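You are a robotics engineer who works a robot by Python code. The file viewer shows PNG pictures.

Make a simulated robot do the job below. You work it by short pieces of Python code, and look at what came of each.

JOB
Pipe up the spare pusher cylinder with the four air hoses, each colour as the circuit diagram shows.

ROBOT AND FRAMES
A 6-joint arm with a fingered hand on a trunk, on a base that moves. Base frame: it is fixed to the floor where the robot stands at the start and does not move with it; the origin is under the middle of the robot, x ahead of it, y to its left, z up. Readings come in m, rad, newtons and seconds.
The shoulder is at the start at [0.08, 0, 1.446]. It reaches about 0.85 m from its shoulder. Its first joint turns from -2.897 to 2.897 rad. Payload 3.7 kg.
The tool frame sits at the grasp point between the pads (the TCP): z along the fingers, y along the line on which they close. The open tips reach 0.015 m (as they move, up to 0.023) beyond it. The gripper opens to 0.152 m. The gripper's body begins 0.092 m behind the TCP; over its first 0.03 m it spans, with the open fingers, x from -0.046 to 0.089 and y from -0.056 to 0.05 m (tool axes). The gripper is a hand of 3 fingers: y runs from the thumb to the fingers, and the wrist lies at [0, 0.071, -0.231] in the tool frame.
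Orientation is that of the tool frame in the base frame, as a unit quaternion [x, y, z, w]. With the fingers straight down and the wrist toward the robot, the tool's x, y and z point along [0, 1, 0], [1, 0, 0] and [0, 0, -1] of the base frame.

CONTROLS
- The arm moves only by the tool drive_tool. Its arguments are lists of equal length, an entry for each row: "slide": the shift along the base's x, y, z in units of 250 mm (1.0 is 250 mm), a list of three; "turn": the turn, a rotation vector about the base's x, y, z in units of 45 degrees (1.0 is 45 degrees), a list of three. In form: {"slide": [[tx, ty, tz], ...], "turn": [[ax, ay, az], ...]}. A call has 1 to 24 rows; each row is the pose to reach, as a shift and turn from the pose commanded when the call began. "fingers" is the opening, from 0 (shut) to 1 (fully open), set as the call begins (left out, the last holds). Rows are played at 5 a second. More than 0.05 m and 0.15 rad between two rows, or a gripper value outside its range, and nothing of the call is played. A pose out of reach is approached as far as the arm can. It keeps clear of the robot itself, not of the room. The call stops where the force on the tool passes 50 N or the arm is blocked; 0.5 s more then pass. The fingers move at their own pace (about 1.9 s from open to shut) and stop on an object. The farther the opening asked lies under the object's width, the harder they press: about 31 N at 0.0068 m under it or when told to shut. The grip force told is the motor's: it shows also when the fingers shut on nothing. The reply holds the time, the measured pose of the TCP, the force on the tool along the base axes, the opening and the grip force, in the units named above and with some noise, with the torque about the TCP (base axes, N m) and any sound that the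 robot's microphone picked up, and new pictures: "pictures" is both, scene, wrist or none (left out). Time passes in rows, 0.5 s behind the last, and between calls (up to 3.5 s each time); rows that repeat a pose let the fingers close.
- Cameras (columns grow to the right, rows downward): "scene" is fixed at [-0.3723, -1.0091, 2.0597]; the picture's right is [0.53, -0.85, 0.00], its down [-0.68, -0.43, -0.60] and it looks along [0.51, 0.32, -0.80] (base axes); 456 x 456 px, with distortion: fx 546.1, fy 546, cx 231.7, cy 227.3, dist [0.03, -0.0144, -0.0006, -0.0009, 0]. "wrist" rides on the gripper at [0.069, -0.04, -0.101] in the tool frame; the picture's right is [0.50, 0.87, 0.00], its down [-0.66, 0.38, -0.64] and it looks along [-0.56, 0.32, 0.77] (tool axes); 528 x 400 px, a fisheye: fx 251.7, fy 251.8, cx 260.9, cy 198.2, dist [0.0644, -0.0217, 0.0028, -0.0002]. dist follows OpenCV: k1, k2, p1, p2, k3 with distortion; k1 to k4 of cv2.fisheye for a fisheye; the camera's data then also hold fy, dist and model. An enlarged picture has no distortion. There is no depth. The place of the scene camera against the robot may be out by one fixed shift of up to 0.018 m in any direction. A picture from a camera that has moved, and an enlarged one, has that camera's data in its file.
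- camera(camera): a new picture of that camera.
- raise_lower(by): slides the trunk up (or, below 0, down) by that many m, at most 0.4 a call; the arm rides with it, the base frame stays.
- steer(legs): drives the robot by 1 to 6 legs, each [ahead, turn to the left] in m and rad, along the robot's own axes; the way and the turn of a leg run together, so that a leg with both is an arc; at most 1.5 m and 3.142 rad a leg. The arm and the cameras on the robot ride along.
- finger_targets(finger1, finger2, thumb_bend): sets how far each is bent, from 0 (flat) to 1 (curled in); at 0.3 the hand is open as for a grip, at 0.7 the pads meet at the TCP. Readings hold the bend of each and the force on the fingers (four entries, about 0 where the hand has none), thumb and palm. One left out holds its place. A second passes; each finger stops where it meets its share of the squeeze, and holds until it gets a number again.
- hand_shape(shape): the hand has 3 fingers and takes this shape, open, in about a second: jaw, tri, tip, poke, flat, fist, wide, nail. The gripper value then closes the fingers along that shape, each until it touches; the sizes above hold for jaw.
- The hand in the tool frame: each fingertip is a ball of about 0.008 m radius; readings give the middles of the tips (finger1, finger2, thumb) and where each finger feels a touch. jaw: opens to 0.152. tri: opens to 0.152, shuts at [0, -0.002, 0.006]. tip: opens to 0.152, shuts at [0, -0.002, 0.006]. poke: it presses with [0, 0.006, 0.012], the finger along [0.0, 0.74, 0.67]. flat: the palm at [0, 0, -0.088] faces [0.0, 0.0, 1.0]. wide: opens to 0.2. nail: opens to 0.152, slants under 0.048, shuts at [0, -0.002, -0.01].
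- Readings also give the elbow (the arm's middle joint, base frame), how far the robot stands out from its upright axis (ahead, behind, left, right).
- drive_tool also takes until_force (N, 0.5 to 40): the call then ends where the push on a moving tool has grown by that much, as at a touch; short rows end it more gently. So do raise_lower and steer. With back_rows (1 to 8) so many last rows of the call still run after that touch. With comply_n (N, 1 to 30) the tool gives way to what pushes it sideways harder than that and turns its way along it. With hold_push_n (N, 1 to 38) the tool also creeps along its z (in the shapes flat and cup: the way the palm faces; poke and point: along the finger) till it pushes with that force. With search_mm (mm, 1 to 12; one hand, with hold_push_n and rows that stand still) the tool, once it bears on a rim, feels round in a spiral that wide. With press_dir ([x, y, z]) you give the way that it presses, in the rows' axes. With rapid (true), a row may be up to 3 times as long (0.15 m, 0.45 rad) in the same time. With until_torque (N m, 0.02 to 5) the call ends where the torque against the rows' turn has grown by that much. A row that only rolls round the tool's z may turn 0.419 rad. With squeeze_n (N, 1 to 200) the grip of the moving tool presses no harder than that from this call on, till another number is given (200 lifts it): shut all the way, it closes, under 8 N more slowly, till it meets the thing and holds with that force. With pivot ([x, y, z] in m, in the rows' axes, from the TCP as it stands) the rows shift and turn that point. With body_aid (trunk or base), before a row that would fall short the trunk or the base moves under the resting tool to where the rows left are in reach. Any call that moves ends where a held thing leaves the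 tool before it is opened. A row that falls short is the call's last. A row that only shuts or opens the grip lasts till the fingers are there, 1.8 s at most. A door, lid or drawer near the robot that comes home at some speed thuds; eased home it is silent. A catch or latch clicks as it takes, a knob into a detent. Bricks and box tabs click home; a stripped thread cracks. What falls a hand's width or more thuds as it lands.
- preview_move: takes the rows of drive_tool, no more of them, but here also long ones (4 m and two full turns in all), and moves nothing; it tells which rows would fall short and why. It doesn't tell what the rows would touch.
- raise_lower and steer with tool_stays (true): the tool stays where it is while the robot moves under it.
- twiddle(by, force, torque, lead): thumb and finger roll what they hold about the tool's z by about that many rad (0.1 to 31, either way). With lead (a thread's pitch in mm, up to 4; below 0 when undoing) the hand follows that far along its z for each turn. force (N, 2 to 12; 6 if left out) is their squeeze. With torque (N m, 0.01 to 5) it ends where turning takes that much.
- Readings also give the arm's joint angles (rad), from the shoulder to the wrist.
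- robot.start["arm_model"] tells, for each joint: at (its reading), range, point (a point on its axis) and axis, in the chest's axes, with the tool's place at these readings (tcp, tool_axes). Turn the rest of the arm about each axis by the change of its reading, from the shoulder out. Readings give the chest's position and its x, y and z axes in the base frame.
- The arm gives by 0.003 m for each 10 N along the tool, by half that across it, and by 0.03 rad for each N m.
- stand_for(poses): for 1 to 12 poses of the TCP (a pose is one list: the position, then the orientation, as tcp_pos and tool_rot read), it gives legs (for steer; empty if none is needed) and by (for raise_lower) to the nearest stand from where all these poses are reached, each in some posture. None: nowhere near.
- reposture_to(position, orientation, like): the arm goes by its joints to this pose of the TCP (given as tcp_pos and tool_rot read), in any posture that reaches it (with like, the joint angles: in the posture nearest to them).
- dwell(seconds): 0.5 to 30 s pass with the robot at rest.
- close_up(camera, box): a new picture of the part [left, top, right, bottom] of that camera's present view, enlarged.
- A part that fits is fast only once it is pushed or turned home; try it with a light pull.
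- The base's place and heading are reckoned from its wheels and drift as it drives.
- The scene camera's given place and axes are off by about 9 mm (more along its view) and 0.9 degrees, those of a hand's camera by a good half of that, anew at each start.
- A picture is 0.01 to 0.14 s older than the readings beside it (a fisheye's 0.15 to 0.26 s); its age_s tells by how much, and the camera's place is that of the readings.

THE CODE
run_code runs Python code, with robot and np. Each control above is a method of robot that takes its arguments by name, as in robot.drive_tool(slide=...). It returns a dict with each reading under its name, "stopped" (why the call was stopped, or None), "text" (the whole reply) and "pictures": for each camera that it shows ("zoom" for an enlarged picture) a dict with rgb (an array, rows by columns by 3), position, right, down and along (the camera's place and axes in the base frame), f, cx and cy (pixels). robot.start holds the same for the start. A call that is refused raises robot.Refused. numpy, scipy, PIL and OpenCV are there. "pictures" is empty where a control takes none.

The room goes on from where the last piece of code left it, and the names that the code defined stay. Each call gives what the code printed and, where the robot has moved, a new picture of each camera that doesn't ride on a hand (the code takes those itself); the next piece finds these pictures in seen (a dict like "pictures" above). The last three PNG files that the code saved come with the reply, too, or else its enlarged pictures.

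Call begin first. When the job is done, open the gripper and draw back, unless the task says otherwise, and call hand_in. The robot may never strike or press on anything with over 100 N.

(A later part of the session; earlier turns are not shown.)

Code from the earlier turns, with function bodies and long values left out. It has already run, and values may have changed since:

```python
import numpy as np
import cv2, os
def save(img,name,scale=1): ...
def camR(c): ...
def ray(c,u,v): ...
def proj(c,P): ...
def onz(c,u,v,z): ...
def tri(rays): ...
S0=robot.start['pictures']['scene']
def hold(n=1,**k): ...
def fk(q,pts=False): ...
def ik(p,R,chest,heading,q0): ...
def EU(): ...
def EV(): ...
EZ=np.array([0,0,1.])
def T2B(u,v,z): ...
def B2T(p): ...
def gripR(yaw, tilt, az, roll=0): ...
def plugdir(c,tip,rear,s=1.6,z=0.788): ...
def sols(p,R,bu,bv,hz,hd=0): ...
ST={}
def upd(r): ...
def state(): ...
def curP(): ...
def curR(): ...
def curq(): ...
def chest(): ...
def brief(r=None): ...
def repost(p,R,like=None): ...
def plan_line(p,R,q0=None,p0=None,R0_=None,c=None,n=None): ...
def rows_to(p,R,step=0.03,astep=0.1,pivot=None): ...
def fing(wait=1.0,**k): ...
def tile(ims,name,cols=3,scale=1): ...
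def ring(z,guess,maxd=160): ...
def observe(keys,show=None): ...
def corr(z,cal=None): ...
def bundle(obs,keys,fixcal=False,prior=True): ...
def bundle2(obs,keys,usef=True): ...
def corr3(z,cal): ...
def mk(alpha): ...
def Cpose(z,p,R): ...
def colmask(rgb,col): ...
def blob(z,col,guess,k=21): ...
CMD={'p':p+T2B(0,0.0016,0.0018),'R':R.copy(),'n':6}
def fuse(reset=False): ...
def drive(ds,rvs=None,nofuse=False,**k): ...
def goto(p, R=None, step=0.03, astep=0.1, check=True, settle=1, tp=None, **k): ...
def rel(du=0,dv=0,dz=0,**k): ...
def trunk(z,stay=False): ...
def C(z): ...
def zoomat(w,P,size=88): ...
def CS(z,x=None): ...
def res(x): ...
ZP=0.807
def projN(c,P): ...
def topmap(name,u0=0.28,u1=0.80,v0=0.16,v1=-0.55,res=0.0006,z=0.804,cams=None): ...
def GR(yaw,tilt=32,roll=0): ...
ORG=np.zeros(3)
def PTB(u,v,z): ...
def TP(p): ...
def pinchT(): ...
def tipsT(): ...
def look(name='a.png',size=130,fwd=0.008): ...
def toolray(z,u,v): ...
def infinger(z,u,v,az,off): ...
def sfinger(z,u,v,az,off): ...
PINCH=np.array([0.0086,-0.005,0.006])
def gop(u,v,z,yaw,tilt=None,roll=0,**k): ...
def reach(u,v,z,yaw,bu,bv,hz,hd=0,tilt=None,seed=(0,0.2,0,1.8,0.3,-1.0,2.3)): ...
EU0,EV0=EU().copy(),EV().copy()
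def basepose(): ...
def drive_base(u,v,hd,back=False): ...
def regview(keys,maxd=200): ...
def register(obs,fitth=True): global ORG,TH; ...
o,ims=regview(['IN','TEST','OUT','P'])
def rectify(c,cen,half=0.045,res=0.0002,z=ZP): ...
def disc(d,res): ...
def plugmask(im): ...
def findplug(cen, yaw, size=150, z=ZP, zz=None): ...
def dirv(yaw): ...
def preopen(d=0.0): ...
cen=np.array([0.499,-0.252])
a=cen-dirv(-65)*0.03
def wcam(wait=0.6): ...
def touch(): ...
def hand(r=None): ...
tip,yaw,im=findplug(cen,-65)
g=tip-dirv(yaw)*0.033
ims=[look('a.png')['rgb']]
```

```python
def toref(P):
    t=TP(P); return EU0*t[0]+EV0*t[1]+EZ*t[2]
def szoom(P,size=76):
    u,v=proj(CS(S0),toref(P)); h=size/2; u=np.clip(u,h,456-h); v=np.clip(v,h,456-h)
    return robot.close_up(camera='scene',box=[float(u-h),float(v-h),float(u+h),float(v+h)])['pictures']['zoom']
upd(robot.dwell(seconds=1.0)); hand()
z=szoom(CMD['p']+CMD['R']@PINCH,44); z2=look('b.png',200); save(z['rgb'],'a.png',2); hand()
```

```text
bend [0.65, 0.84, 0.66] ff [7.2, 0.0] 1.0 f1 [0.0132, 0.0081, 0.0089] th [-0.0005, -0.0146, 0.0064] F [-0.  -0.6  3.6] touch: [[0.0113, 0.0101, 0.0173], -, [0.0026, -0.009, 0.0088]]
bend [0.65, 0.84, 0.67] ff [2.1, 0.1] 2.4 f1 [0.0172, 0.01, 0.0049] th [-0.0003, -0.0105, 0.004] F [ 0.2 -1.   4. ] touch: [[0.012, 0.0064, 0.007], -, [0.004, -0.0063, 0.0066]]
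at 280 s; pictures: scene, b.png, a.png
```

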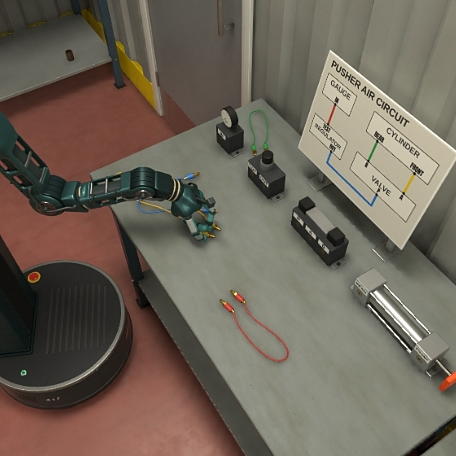

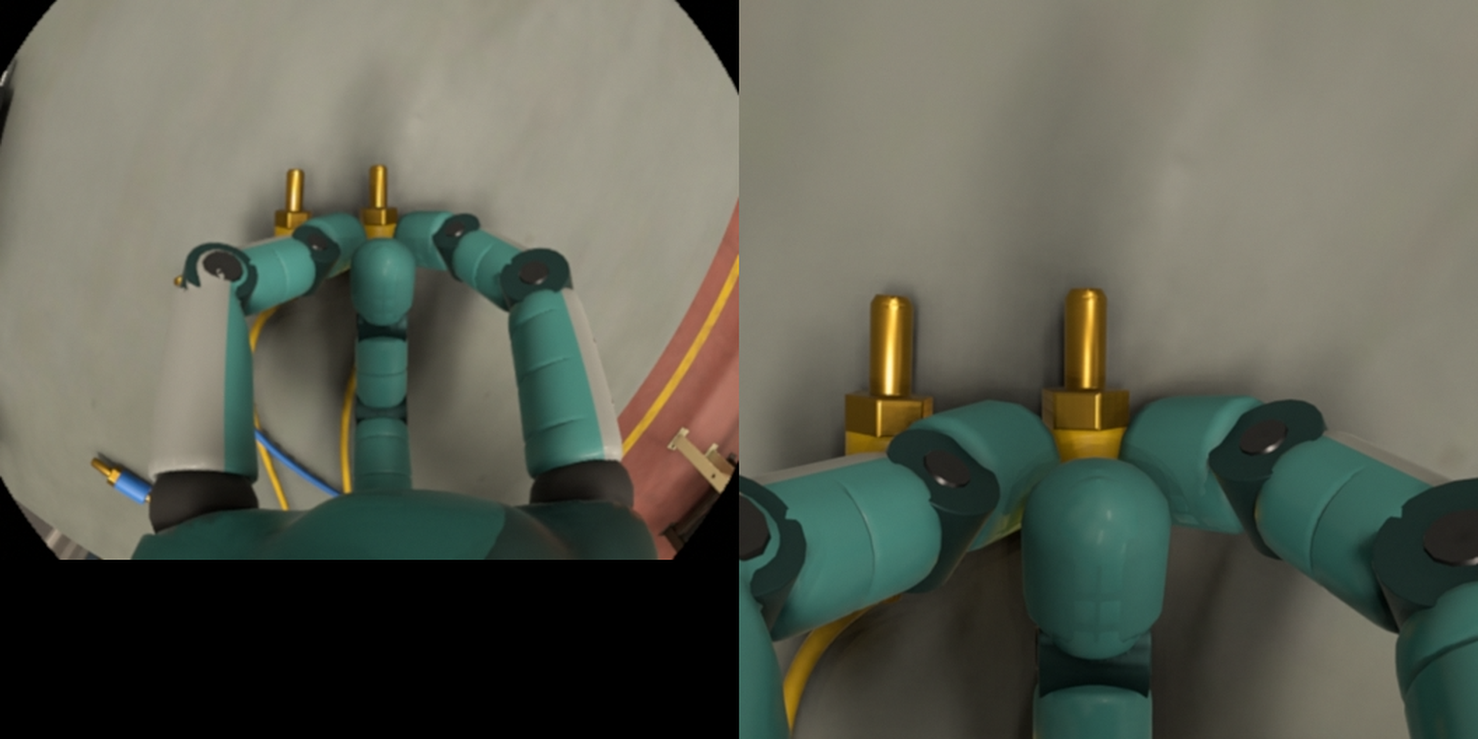

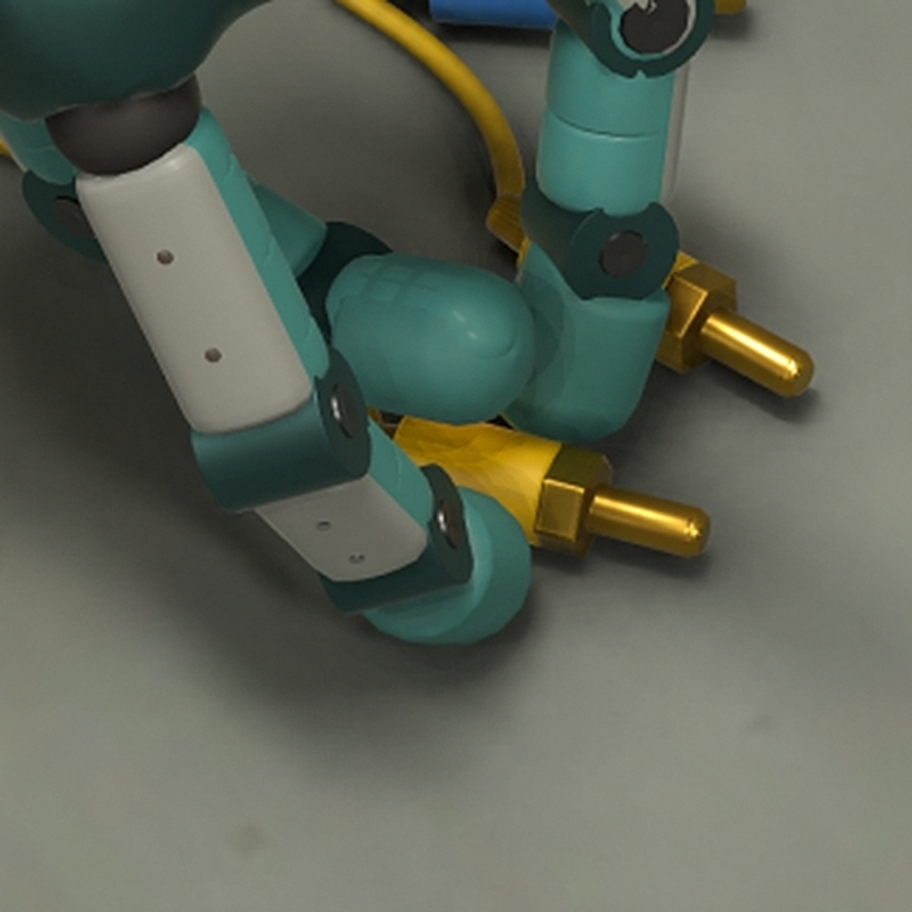

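```python
for i in range(5): state(); hand()
rel(dz=0.005,nofuse=True,step=0.002)
ims=[]
for i in range(6):
    ims.append(look('a.png')['rgb']); hand()
tile(ims,'a.png',3)
```

```text
bend [0.7, 0.84, 0.61] ff [3.6, 0.0] 3.0 f1 [0.0073, 0.0051, 0.0065] th [-0.0003, -0.0186, 0.0025] F [-1.4 -1.6  5.2] touch: [[0.0031, 0.0033, 0.0112], -, [0.0006, -0.0131, 0.0055]]
bend [0.62, 0.84, 0.74] ff [0.7, 0.0] 4.1 f1 [0.0207, 0.0117, 0.0051] th [-0.0007, -0.0058, 0.0057] F [1.5 0.7 4.7] touch: [[0.0158, 0.0078, 0.0082], -, [-0.0042, -0.0055, 0.0144]]
bend [0.65, 0.84, 0.62] ff [6.6, 0.0] 0.1 f1 [0.0146, 0.0077, 0.0084] th [-0.0005, -0.0197, 0.0038] F [-0.8 -1.1  4.5] touch: [[0.0111, 0.0115, 0.0177], -, -]
bend [0.66, 0.84, 0.68] ff [1.7, 0.0] 4.6 f1 [0.0145, 0.009, 0.0052] th [0.0002, -0.0136, 0.0074] F [ 0.5 -0.3  4. ] touch: [[0.0093, 0.004, 0.008], -, [-0.0011, -0.0126, 0.0131]]
bend [0.63, 0.84, 0.66] ff [3.7, 0.0] 0.1 f1 [0.0174, 0.0099, 0.0075] th [0.0003, -0.0125, 0.0034] F [-0.1 -0.5  1.9] touch: [[0.0141, 0.0136, 0.0164], -, -]
bend [0.68, 0.84, 0.67] ff [0.1, 0.0] 0.2 f1 [0.0118, 0.0069, 0.0045] th [0.0002, -0.0155, 0.0063] F [-0.4  0.   1. ] None
bend [0.66, 0.84, 0.66] ff [0.0, 0.0] 0.0 f1 [0.0135, 0.0085, 0.0065] th [0.0002, -0.0155, 0.0063] F [0.2 0.1 0.3] None
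bend [0.66, 0.84, 0.66] ff [0.1, 0.1] 0.0 f1 [0.0135, 0.0085, 0.0065] th [0.0002, -0.0155, 0.0063] F [-0.2 -0.3 -0.1] None
bend [0.66, 0.84, 0.66] ff [0.1, 0.1] 0.0 f1 [0.0135, 0.0085, 0.0065] th [0.0002, -0.0155, 0.0063] F [-0.   0.1  0.3] None
bend [0.66, 0.84, 0.66] ff [0.0, 0.0] 0.0 f1 [0.0135, 0.0085, 0.0065] th [0.0002, -0.0155, 0.0063] F [ 0.2 -0.1  0. ] None
bend [0.66, 0.84, 0.66] ff [0.1, 0.0] 0.0 f1 [0.0135, 0.0085, 0.0065] th [0.0002, -0.0155, 0.0063] F [ 0.  -0.1 -0.3] None
at 289 s; pictures: scene, a.png
```

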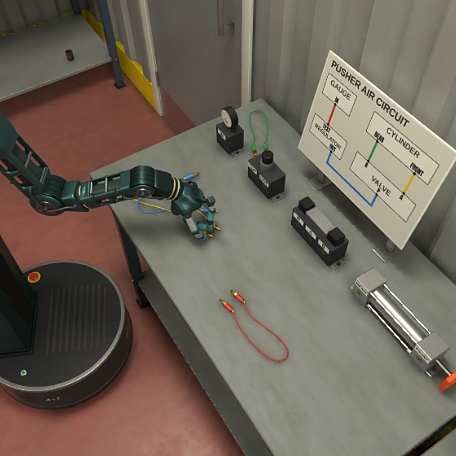

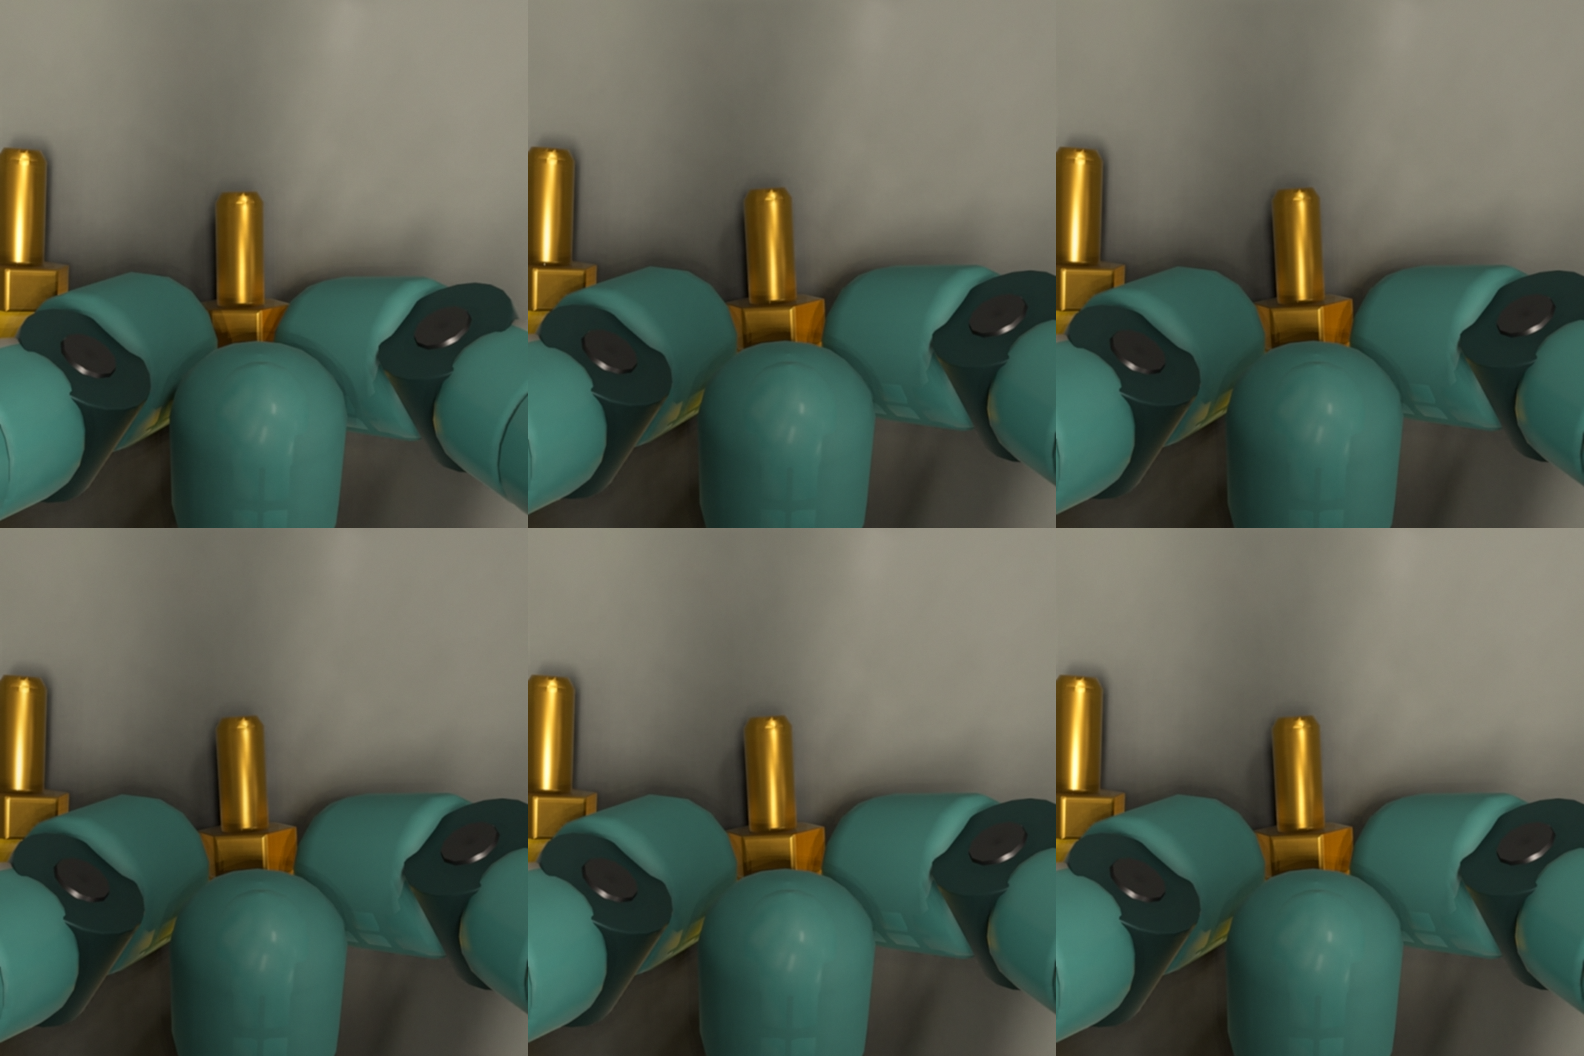

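```python
def survey(cen,yaw):
    a=np.array(cen)-dirv(yaw)*0.028
    gop(a[0],a[1],0.845,yaw)
    return findplug(cen,yaw)
preopen(0.0); rel(dz=0.02)
tip,yaw,im=survey(cen-dirv(yaw)*0.01,yaw)
g=tip-dirv(yaw)*0.033
gop(g[0],g[1],0.825,yaw); gop(g[0],g[1],0.8128,yaw,step=0.002,until_force=2.5); state(); hand(); print(pinchT())
ims=[im,look('a.png')['rgb']]
for b in [0.64,0.65,0.655,0.66]:
    fing(finger1=b,thumb_bend=b,wait=0); hand(); state(); hand()
    ims.append(look('a.png')['rgb']); hand()
    if max(ST['finger forces'])>1.5: break
tile(ims,'a.png',3)
```

```text
plug tip [ 0.5096 -0.2684] yaw -59.9 n 31 w 0.0148
bend [0.61, 0.84, 0.61] ff [0.1, 0.1] 0.0 f1 [0.0225, 0.0138, 0.0061] th [0.0, -0.026, 0.0054] F [0.1 0.  0.4] None
[ 0.4933 -0.2398  0.8126]
bend [0.64, 0.84, 0.64] ff [0.1, 0.0] 0.0 f1 [0.0166, 0.0102, 0.0059] th [0.0, -0.0201, 0.0059] F [-0.2 -0.2  0.1] None
bend [0.64, 0.84, 0.64] ff [0.0, 0.0] 0.0 f1 [0.0166, 0.0102, 0.0059] th [0.0, -0.0201, 0.0059] F [-0.2  0.1 -0.2] None
bend [0.64, 0.84, 0.64] ff [0.1, 0.1] 0.1 f1 [0.0166, 0.0102, 0.0059] th [0.0, -0.0201, 0.0059] F [-0.2 -0.2 -0.2] None
bend [0.65, 0.84, 0.66] ff [0.1, 0.0] 0.0 f1 [0.0151, 0.0091, 0.0065] th [0.0, -0.0181, 0.0064] F [-0.3 -0.1  0.3] None
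bend [0.65, 0.84, 0.66] ff [0.1, 0.0] 0.0 f1 [0.0151, 0.0091, 0.0065] th [0.0, -0.0181, 0.0064] F [0.3 0.2 0.2] None
bend [0.65, 0.84, 0.66] ff [0.1, 0.1] 0.0 f1 [0.0151, 0.0091, 0.0065] th [0.0, -0.0181, 0.0064] F [-0.4 -0.2  0. ] None
bend [0.65, 0.84, 0.66] ff [0.1, 0.0] 0.1 f1 [0.0151, 0.0091, 0.0065] th [0.0, -0.0181, 0.0064] F [-0.  -0.1 -0.2] None
bend [0.65, 0.84, 0.66] ff [0.1, 0.0] 0.0 f1 [0.0151, 0.0091, 0.0065] th [0.0, -0.0181, 0.0064] F [-0.  -0.   0.3] None
bend [0.65, 0.84, 0.66] ff [0.1, 0.0] 0.0 f1 [0.0151, 0.0091, 0.0065] th [0.0, -0.0181, 0.0064] F [-0.3  0.1  0. ] None
bend [0.66, 0.84, 0.65] ff [1.9, 0.0] 1.6 f1 [0.0143, 0.0078, 0.0061] th [0.0003, -0.0161, 0.0053] F [-0.  -0.   0.1] touch: [[0.0103, 0.0033, 0.0082], -, [0.004, -0.0094, 0.008]]
bend [0.66, 0.84, 0.67] ff [2.1, 0.1] 2.7 f1 [0.0143, 0.0078, 0.0061] th [0.0004, -0.0144, 0.0072] F [0.2 0.4 0.8] touch: [[0.0098, 0.0022, 0.0081], -, [0.0035, -0.0086, 0.0081]]
bend [0.66, 0.84, 0.67] ff [2.0, 0.0] 2.8 f1 [0.0143, 0.0078, 0.0061] th [0.0005, -0.0144, 0.0059] F [ 0.2 -0.   1. ] touch: [[0.01, 0.0027, 0.0081], -, [0.0032, -0.0089, 0.0084]]
at 305 s; pictures: scene, a.png
```

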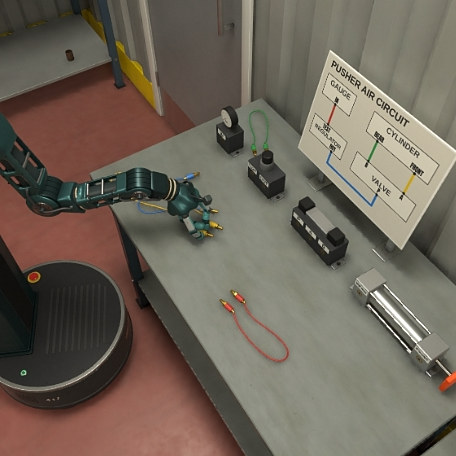

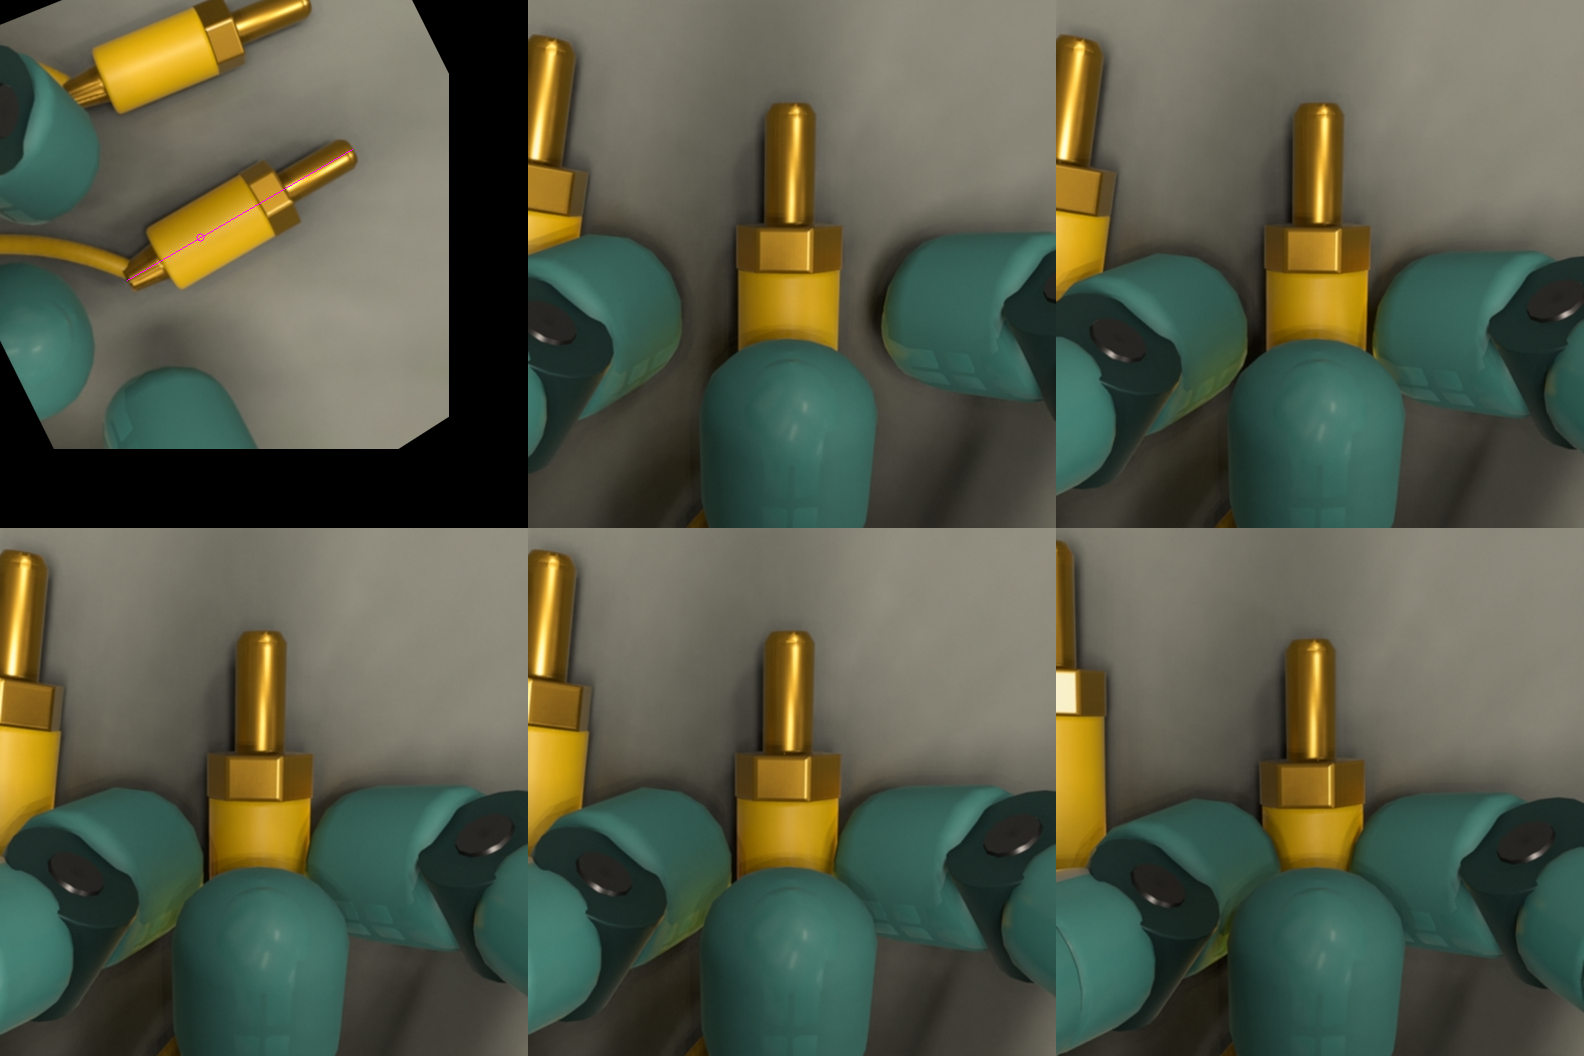

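```python
rel(dz=0.015,step=0.003); 
ims=[look('a.png')['rgb']]; hand()
for b in [0.672,0.684,0.696]:
    fing(finger1=b,thumb_bend=b,wait=0); hand(); state(); hand()
    ims.append(look('a.png')['rgb']); hand()
    if max(ST['finger forces'])<0.5: break
tile(ims,'a.png',2)
z=szoom(CMD['p']+CMD['R']@PINCH,44); save(z['rgb'],'b.png',1.6)
```

```text
STOPPED stopped in row 7: the held thing left the tool; the commanded pose is now the measured one
bend [0.67, 0.84, 0.66] ff [0.0, 0.1] 0.0 f1 [0.0124, 0.008, 0.0057] th [0.0005, -0.0159, 0.0061] F [ 0.4 -0.2 -0. ] None
bend [0.67, 0.84, 0.67] ff [0.0, 0.1] 0.0 f1 [0.0126, 0.0065, 0.0067] th [-0.0004, -0.0139, 0.006] F [-0.1 -0.  -0.1] None
bend [0.67, 0.84, 0.67] ff [0.0, 0.1] 0.0 f1 [0.0126, 0.0065, 0.0067] th [-0.0004, -0.0139, 0.006] F [ 0.4  0.4 -0.2] None
bend [0.67, 0.84, 0.67] ff [0.0, 0.0] 0.0 f1 [0.0126, 0.0065, 0.0067] th [-0.0004, -0.0139, 0.006] F [-0.2  0.4  0.2] None
at 309 s; pictures: scene, a.png, b.png
```

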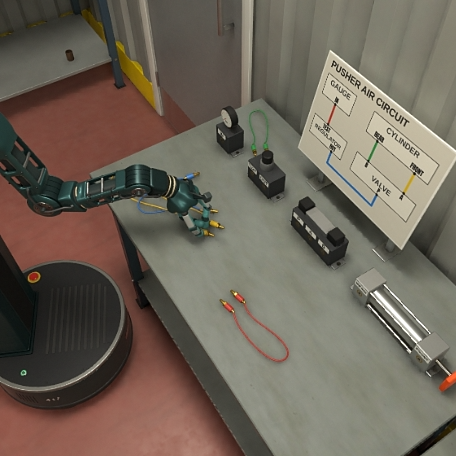

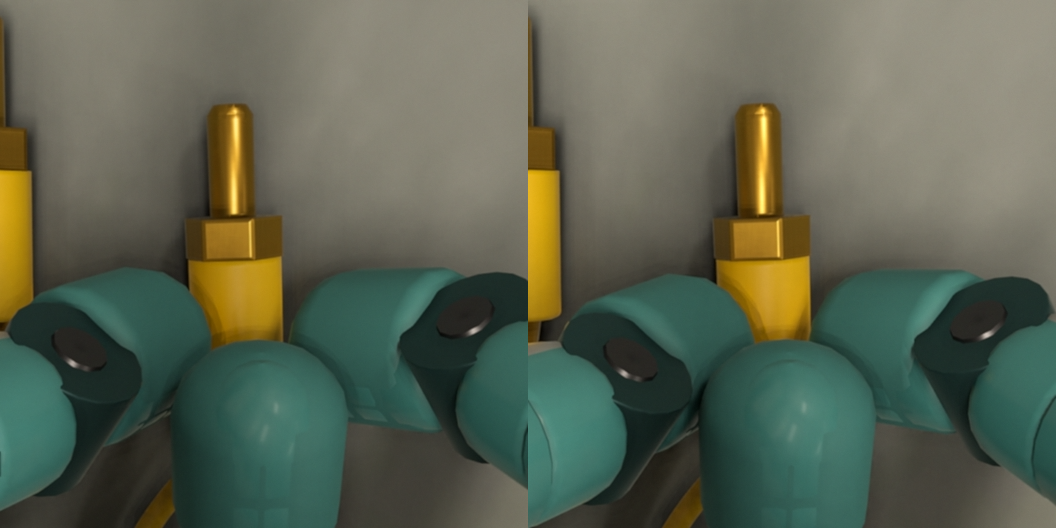

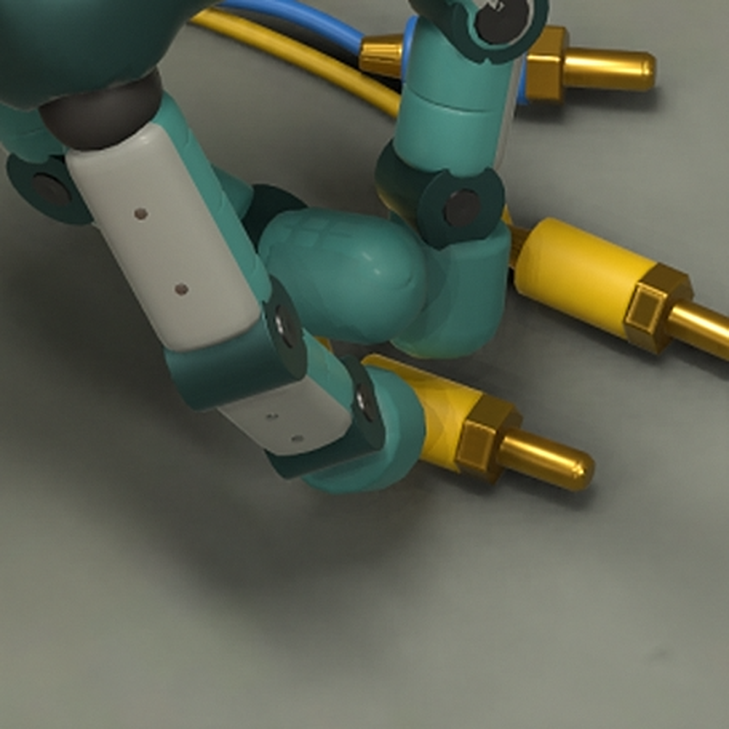

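```python
preopen(0.02); rel(dz=0.03)
def grip(op,n=3,**k):
    return drive([[0,0,0]]*n,nofuse=True,fingers=float(op/0.152),**k)
grip(0.036,8); hand(); print(ST['fingertips'])
TILT=4
tip,yaw,im=survey(np.array([0.4965,-0.246]),-60)
g=tip-dirv(yaw)*0.034
gop(g[0],g[1],0.828,yaw); gop(g[0],g[1],0.8135,yaw,step=0.002,until_force=2.5); state(); hand(); print(pinchT()); brief()
ims=[im,look('a.png')['rgb']]
for op in [0.024,0.018]:
    grip(op,4,squeeze_n=10); hand(); print(ST['fingertips'][1],ST['opening'],ST['gripper_force'])
    ims.append(look('a.png')['rgb'])
tile(ims,'a.png',2,1.3)
```

```text
bend [0.6, 0.61, 0.61] ff [0.0, 0.0] 0.0 f1 [0.0232, 0.013, 0.0061] th [-0.0001, -0.0261, 0.006] F [-0.1  0.1  0. ] None
[[0.0232, 0.013, 0.0061], [-0.0219, 0.0141, 0.005], [-0.0001, -0.0261, 0.006]]
plug tip [ 0.5118 -0.2665] yaw -57.4 n 31 w 0.0148
bend [0.6, 0.61, 0.61] ff [0.1, 0.0] 0.0 f1 [0.0232, 0.013, 0.0061] th [-0.0001, -0.0261, 0.006] F [ 0.3  0.2 -0.2] None
[ 0.4936 -0.2375  0.8137]
t 318.3 tcpT [ 0.5016 -0.2465  0.8195] F [0.3, 0.05, -0.15] q [0.255, 0.415, 0.0, 1.569, 0.449, -1.396, 2.424] stop None chestz 1.2722
bend [0.63, 0.64, 0.63] ff [0.0, 0.1] 0.0 f1 [0.0184, 0.0099, 0.0066] th [0.0004, -0.0212, 0.0055] F [-0.2  0.1  0.1] None
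[-0.018, 0.0102, 0.0057] 0.0256 0.1
bend [0.69, 0.69, 0.65] ff [1.1, 0.7] 1.8 f1 [0.0106, 0.0061, 0.0039] th [0.0004, -0.0158, 0.0053] F [0.1 0.1 0.6] touch: [[0.0073, 0.0013, 0.0099], [-0.0071, 0.002, 0.0087], [0.0029, -0.0097, 0.0087]]
[-0.0103, 0.0067, 0.0042] 0.0167 1.9
at 323 s; pictures: scene, a.png
```

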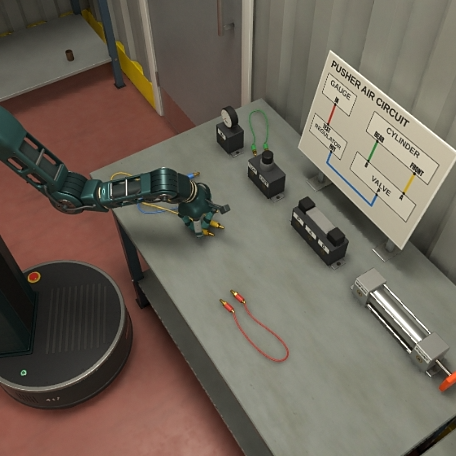

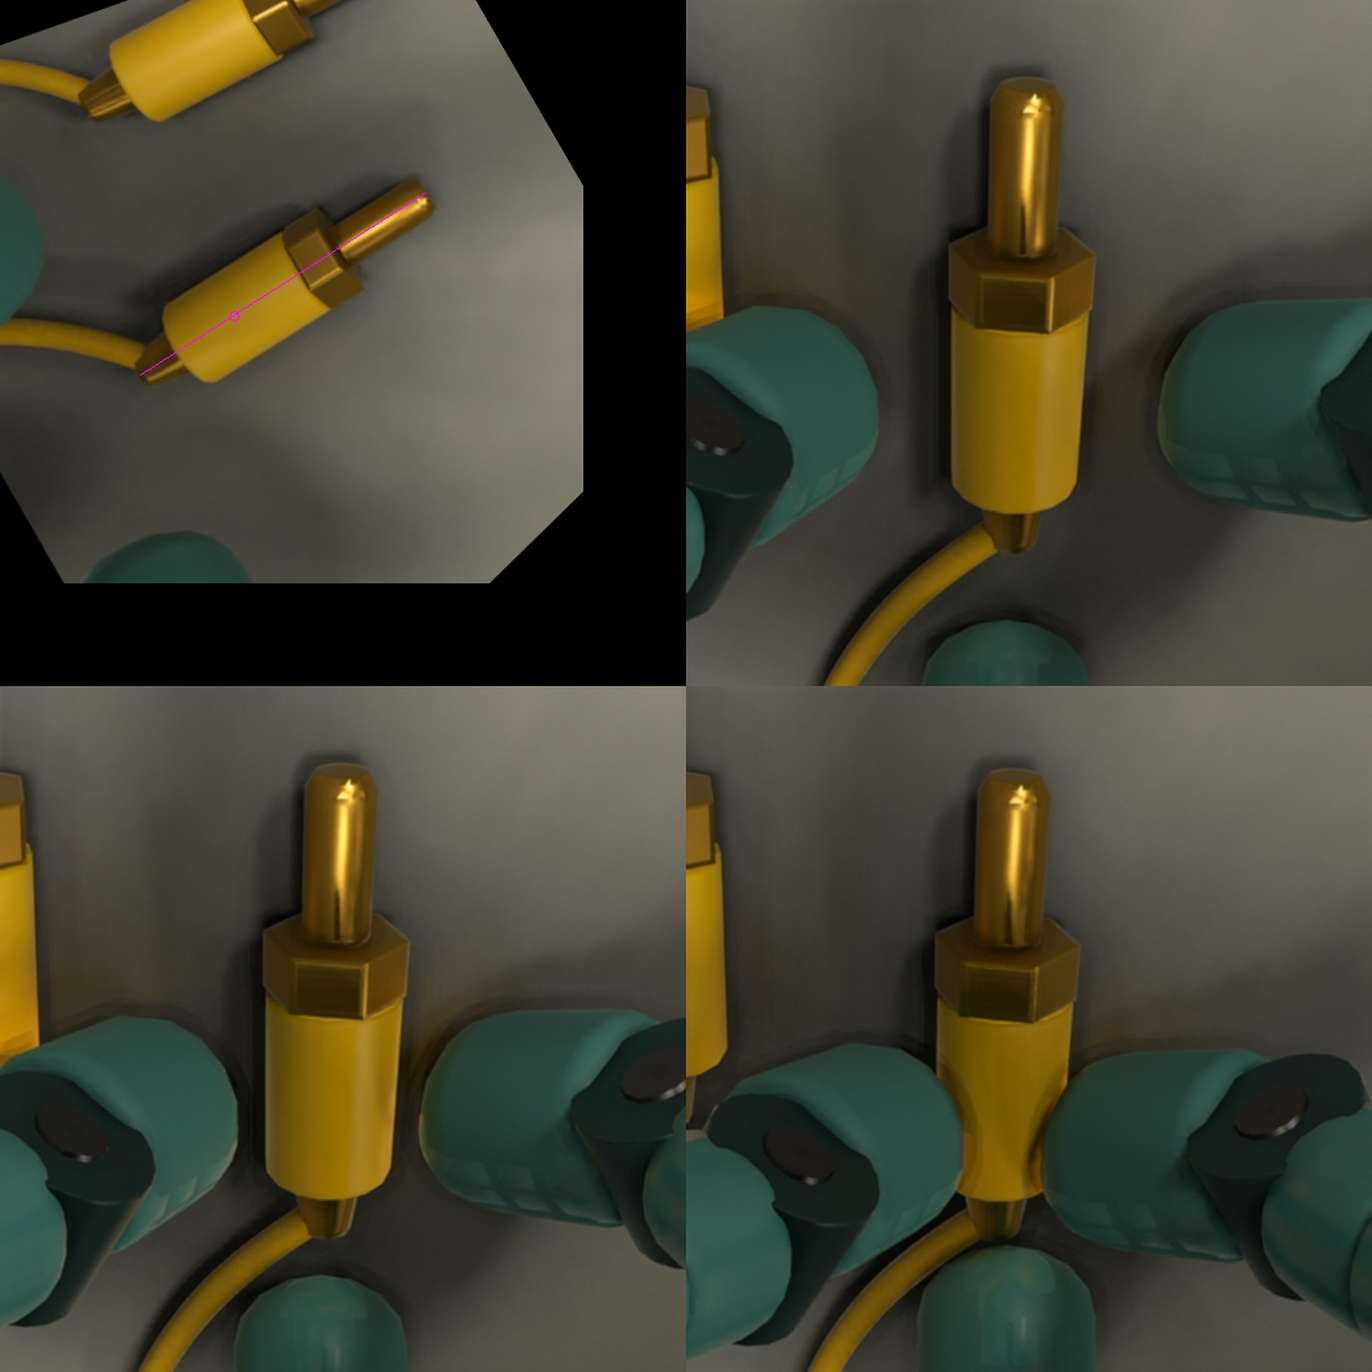

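```python
grip(0.026,3)
r=rel(dz=-0.007,step=0.0007,until_force=1.5); state(); hand(); print(pinchT(),ST['fingertips'][1])
rel(dz=0.0012,nofuse=True); state(); hand()
ims=[look('a.png')['rgb']]
grip(0.0,5,squeeze_n=8); hand(); print(ST['fingertips'][1],ST['opening'],ST['gripper_force'])
for i in range(3):
    ims.append(look('a.png')['rgb']); hand(); print(ST['fingertips'][1],ST['opening'],ST['gripper_force'])
tile(ims,'a.png',2,1.3)
```

```text
STOPPED stopped in row 4: the force on the tool changed by as much as was asked; the commanded pose now lies on the row's line, as far along as the tool got
bend [0.63, 0.63, 0.64] ff [0.0, 0.3] 0.0 f1 [0.0171, 0.0107, 0.0063] th [-0.0004, -0.0214, 0.0062] F [ 0.   0.2 -0.2] touch: [-, [-0.0153, 0.0114, 0.0159], -]
[ 0.4937 -0.2367  0.8121] [-0.018, 0.0093, 0.006]
bend [0.63, 0.63, 0.64] ff [0.0, 0.1] 0.2 f1 [0.0171, 0.0107, 0.0063] th [-0.0004, -0.0214, 0.0062] F [0.3 0.2 0.3] None
bend [0.71, 0.72, 0.67] ff [2.1, 0.1] 0.7 f1 [0.007, 0.0032, 0.0027] th [0.0005, -0.0122, 0.0056] F [ 0.  -0.1  0.4] touch: [[0.0056, -0.0003, 0.0084], -, [0.0048, -0.0067, 0.0076]]
[-0.003, 0.0015, 0.0061] 0.0069 6.2
bend [0.71, 0.72, 0.68] ff [1.3, 0.0] 0.5 f1 [0.0083, 0.0048, 0.003] th [0.0005, -0.0122, 0.0056] F [-0.1  0.2 -0.2] touch: [[0.0043, -0.0011, 0.0083], -, [0.0044, -0.0081, 0.0083]]
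[-0.003, 0.0015, 0.0061] 0.0054 5.0
bend [0.71, 0.72, 0.68] ff [1.2, 0.1] 0.4 f1 [0.0083, 0.0048, 0.003] th [0.0005, -0.0122, 0.0056] F [-0.4  0.3 -0.1] touch: [[0.005, -0.0003, 0.0081], -, [0.0059, -0.0068, 0.0079]]
[-0.003, 0.0015, 0.0061] 0.0054 4.9
bend [0.71, 0.72, 0.68] ff [1.2, 0.2] 0.4 f1 [0.0083, 0.0048, 0.003] th [0.0005, -0.0122, 0.0056] F [-0.1  0.  -0. ] touch: [[0.0054, -0.0012, 0.0078], -, [0.0046, -0.0077, 0.009]]
[-0.003, 0.0015, 0.0061] 0.0054 5.1
at 332 s; pictures: scene, a.png
```

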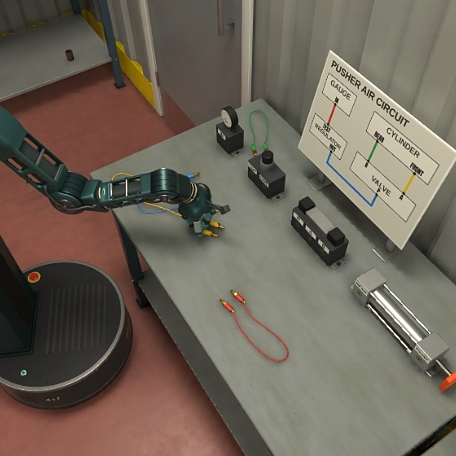

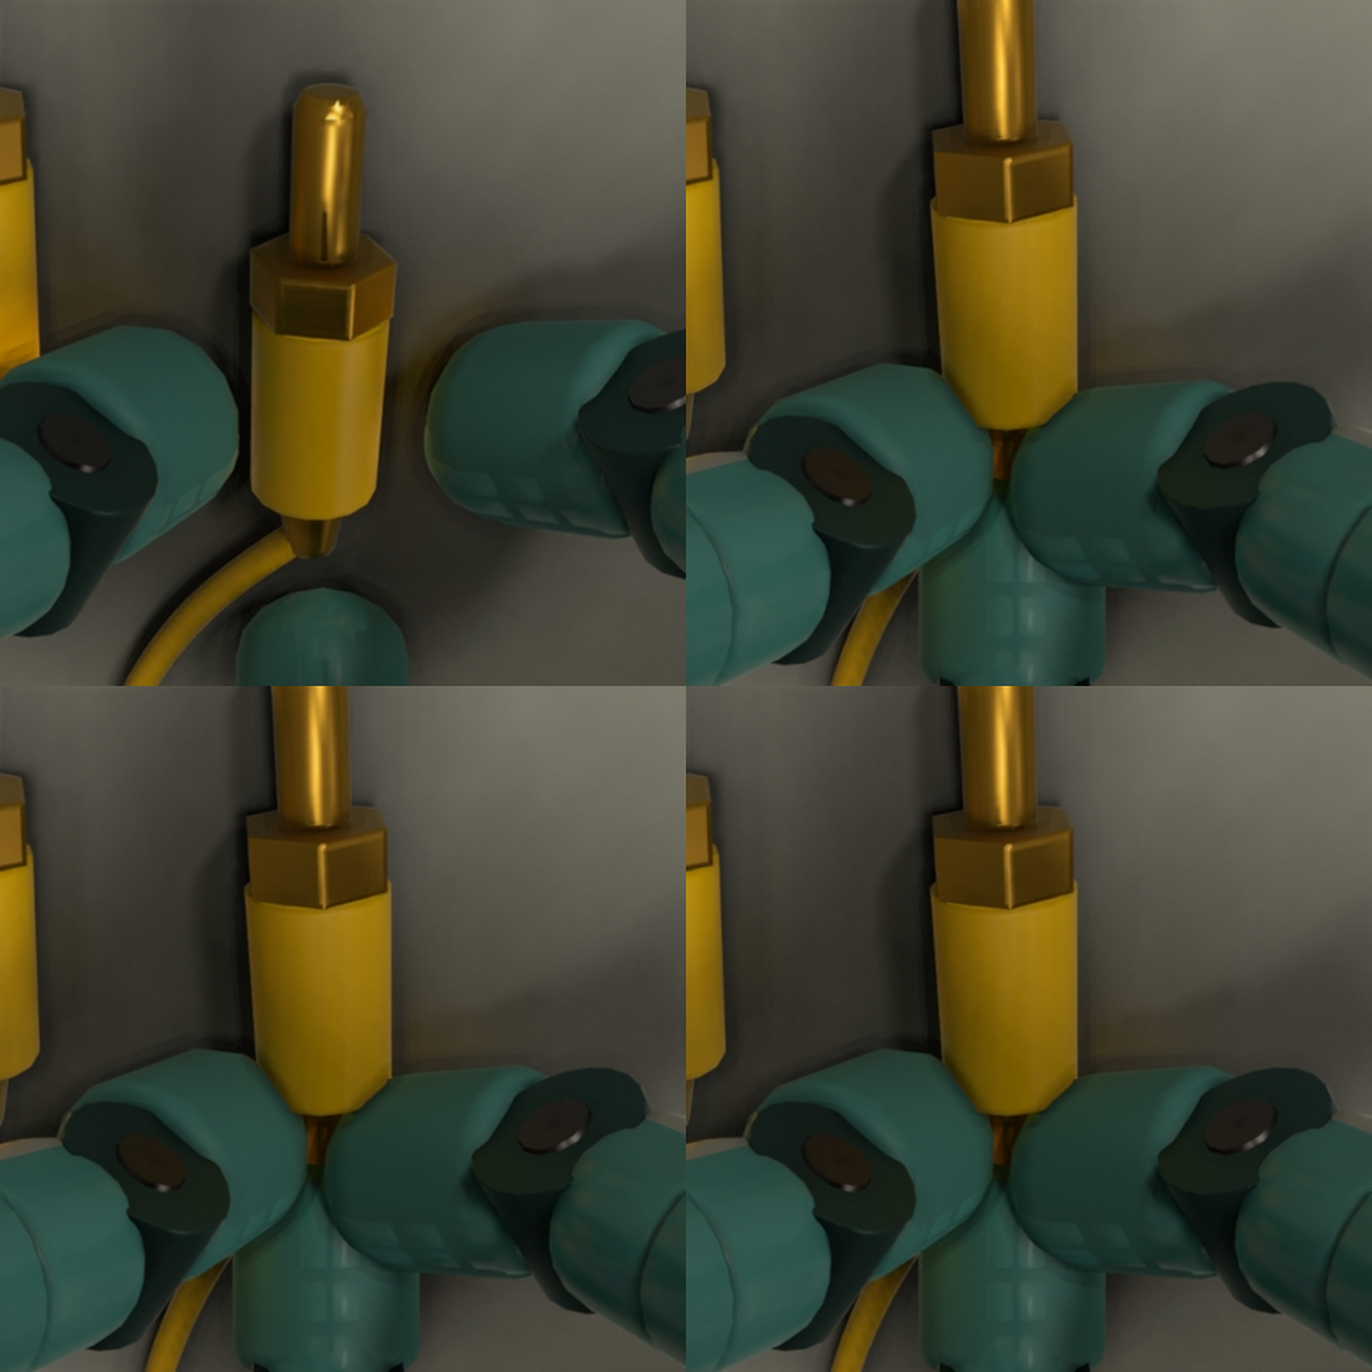

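```python
rel(dz=0.004,step=0.002); hand()
ims=[look('a.png')['rgb']]
p=pinchT(); r=gop(p[0]-0.07,p[1]-0.01,p[2],-65,step=0.006); hand()
ims.append(look('a.png')['rgb']); hand()
tile(ims,'a.png',2,1.3)
z=szoom(CMD['p']+CMD['R']@PINCH,76); save(z['rgb'],'b.png',1.6)
```

```text
bend [0.7, 0.71, 0.68] ff [0.0, 0.0] 0.2 f1 [0.0087, 0.0053, 0.0041] th [0.0005, -0.0122, 0.0056] F [-0.1  0.  -0. ] None
STOPPED stopped in row 2: the held thing left the tool; the commanded pose is now the measured one
bend [0.7, 0.71, 0.69] ff [0.1, 0.0] 0.0 f1 [0.0059, 0.0035, 0.0058] th [-0.0001, -0.0085, 0.0059] F [-0.2  0.  -0.2] None
bend [0.7, 0.71, 0.69] ff [0.0, 0.0] 0.1 f1 [0.0054, 0.0024, 0.0058] th [-0.0001, -0.0085, 0.0059] F [ 0.2 -0.2  0.2] None
at 335 s; pictures: scene, a.png, b.png
```

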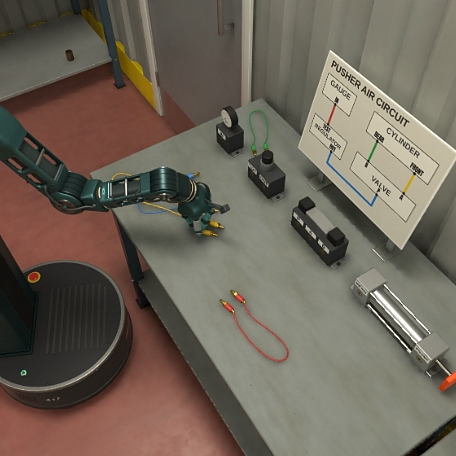

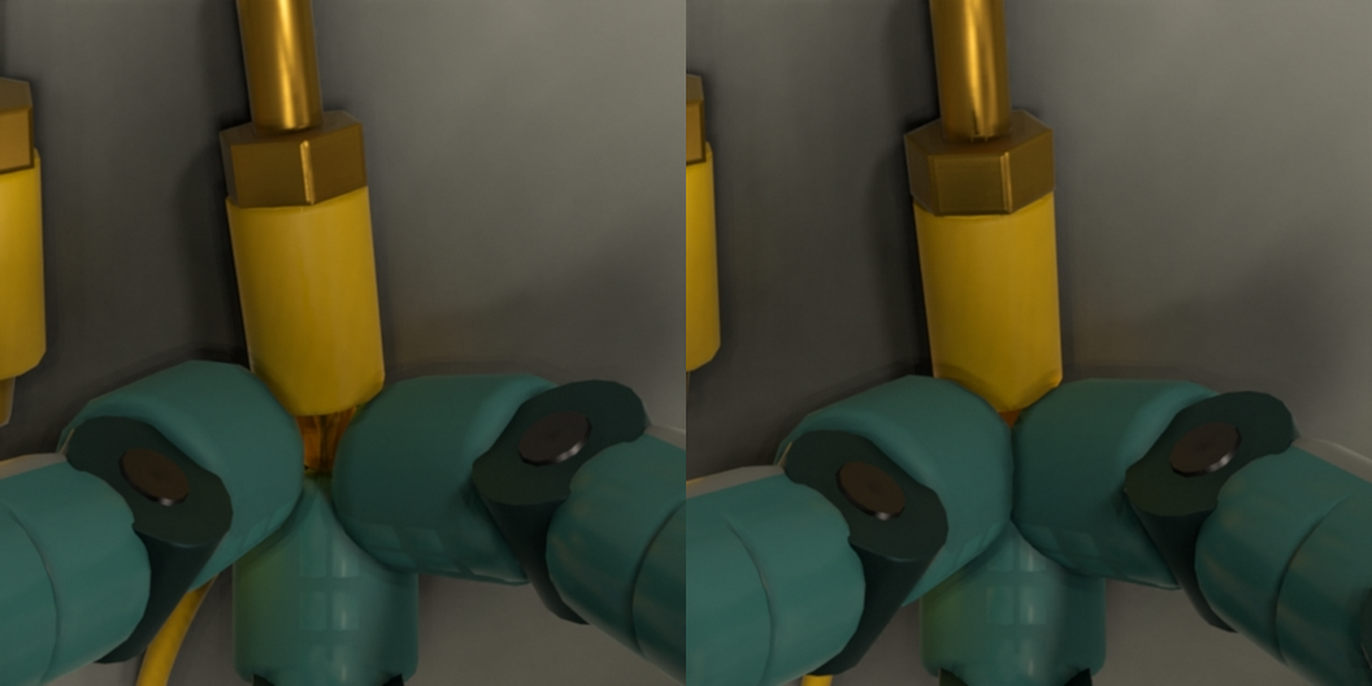

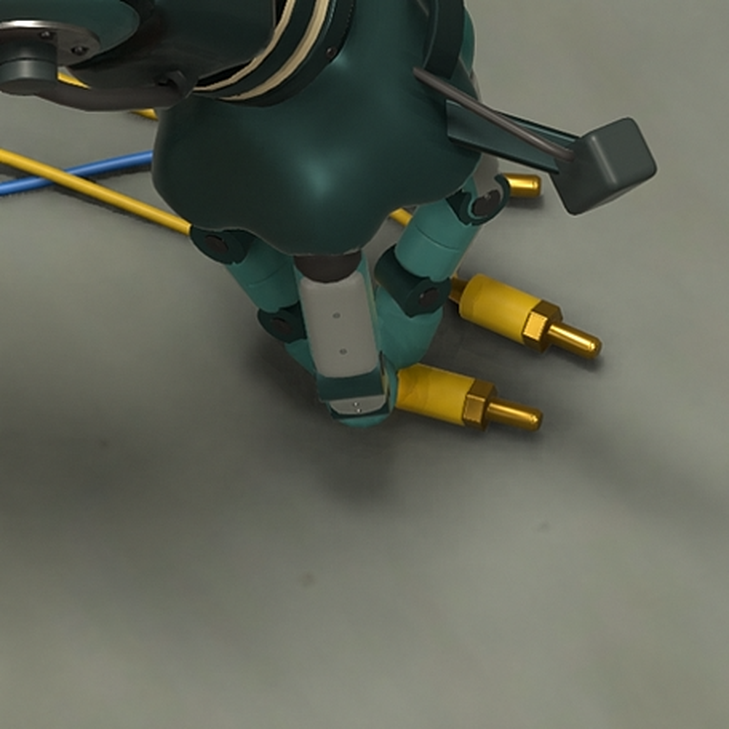

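```python
rel(dz=0.02); grip(0.036,5)
TILT=2
tip,yaw,im=survey(np.array([0.503,-0.253]),-55)
g=tip-dirv(yaw)*0.028
gop(g[0],g[1],0.828,yaw); gop(g[0],g[1],0.813,yaw,step=0.002,until_force=2.5)
grip(0.028,3)
gop(g[0]-0.075,g[1]-0.015,0.813,-65,step=0.006,until_force=4); hand()
grip(0.036,3); rel(dz=0.035); 
tip,yaw,im=survey(pinchT()[:2],-65)
tile([wcam()['rgb'],im],'a.png',2,1.3)
```

```text
plug tip [ 0.5219 -0.2712] yaw -52.1 n 31 w 0.0148
bend [0.63, 0.63, 0.63] ff [0.0, 0.0] 0.0 f1 [0.0195, 0.011, 0.0063] th [-0.0008, -0.0217, 0.006] F [-0.1  0.1 -0.1] None
plug tip [ 0.4422 -0.2927] yaw -80.0 n 31 w 0.0150
at 351 s; pictures: scene, a.png
```

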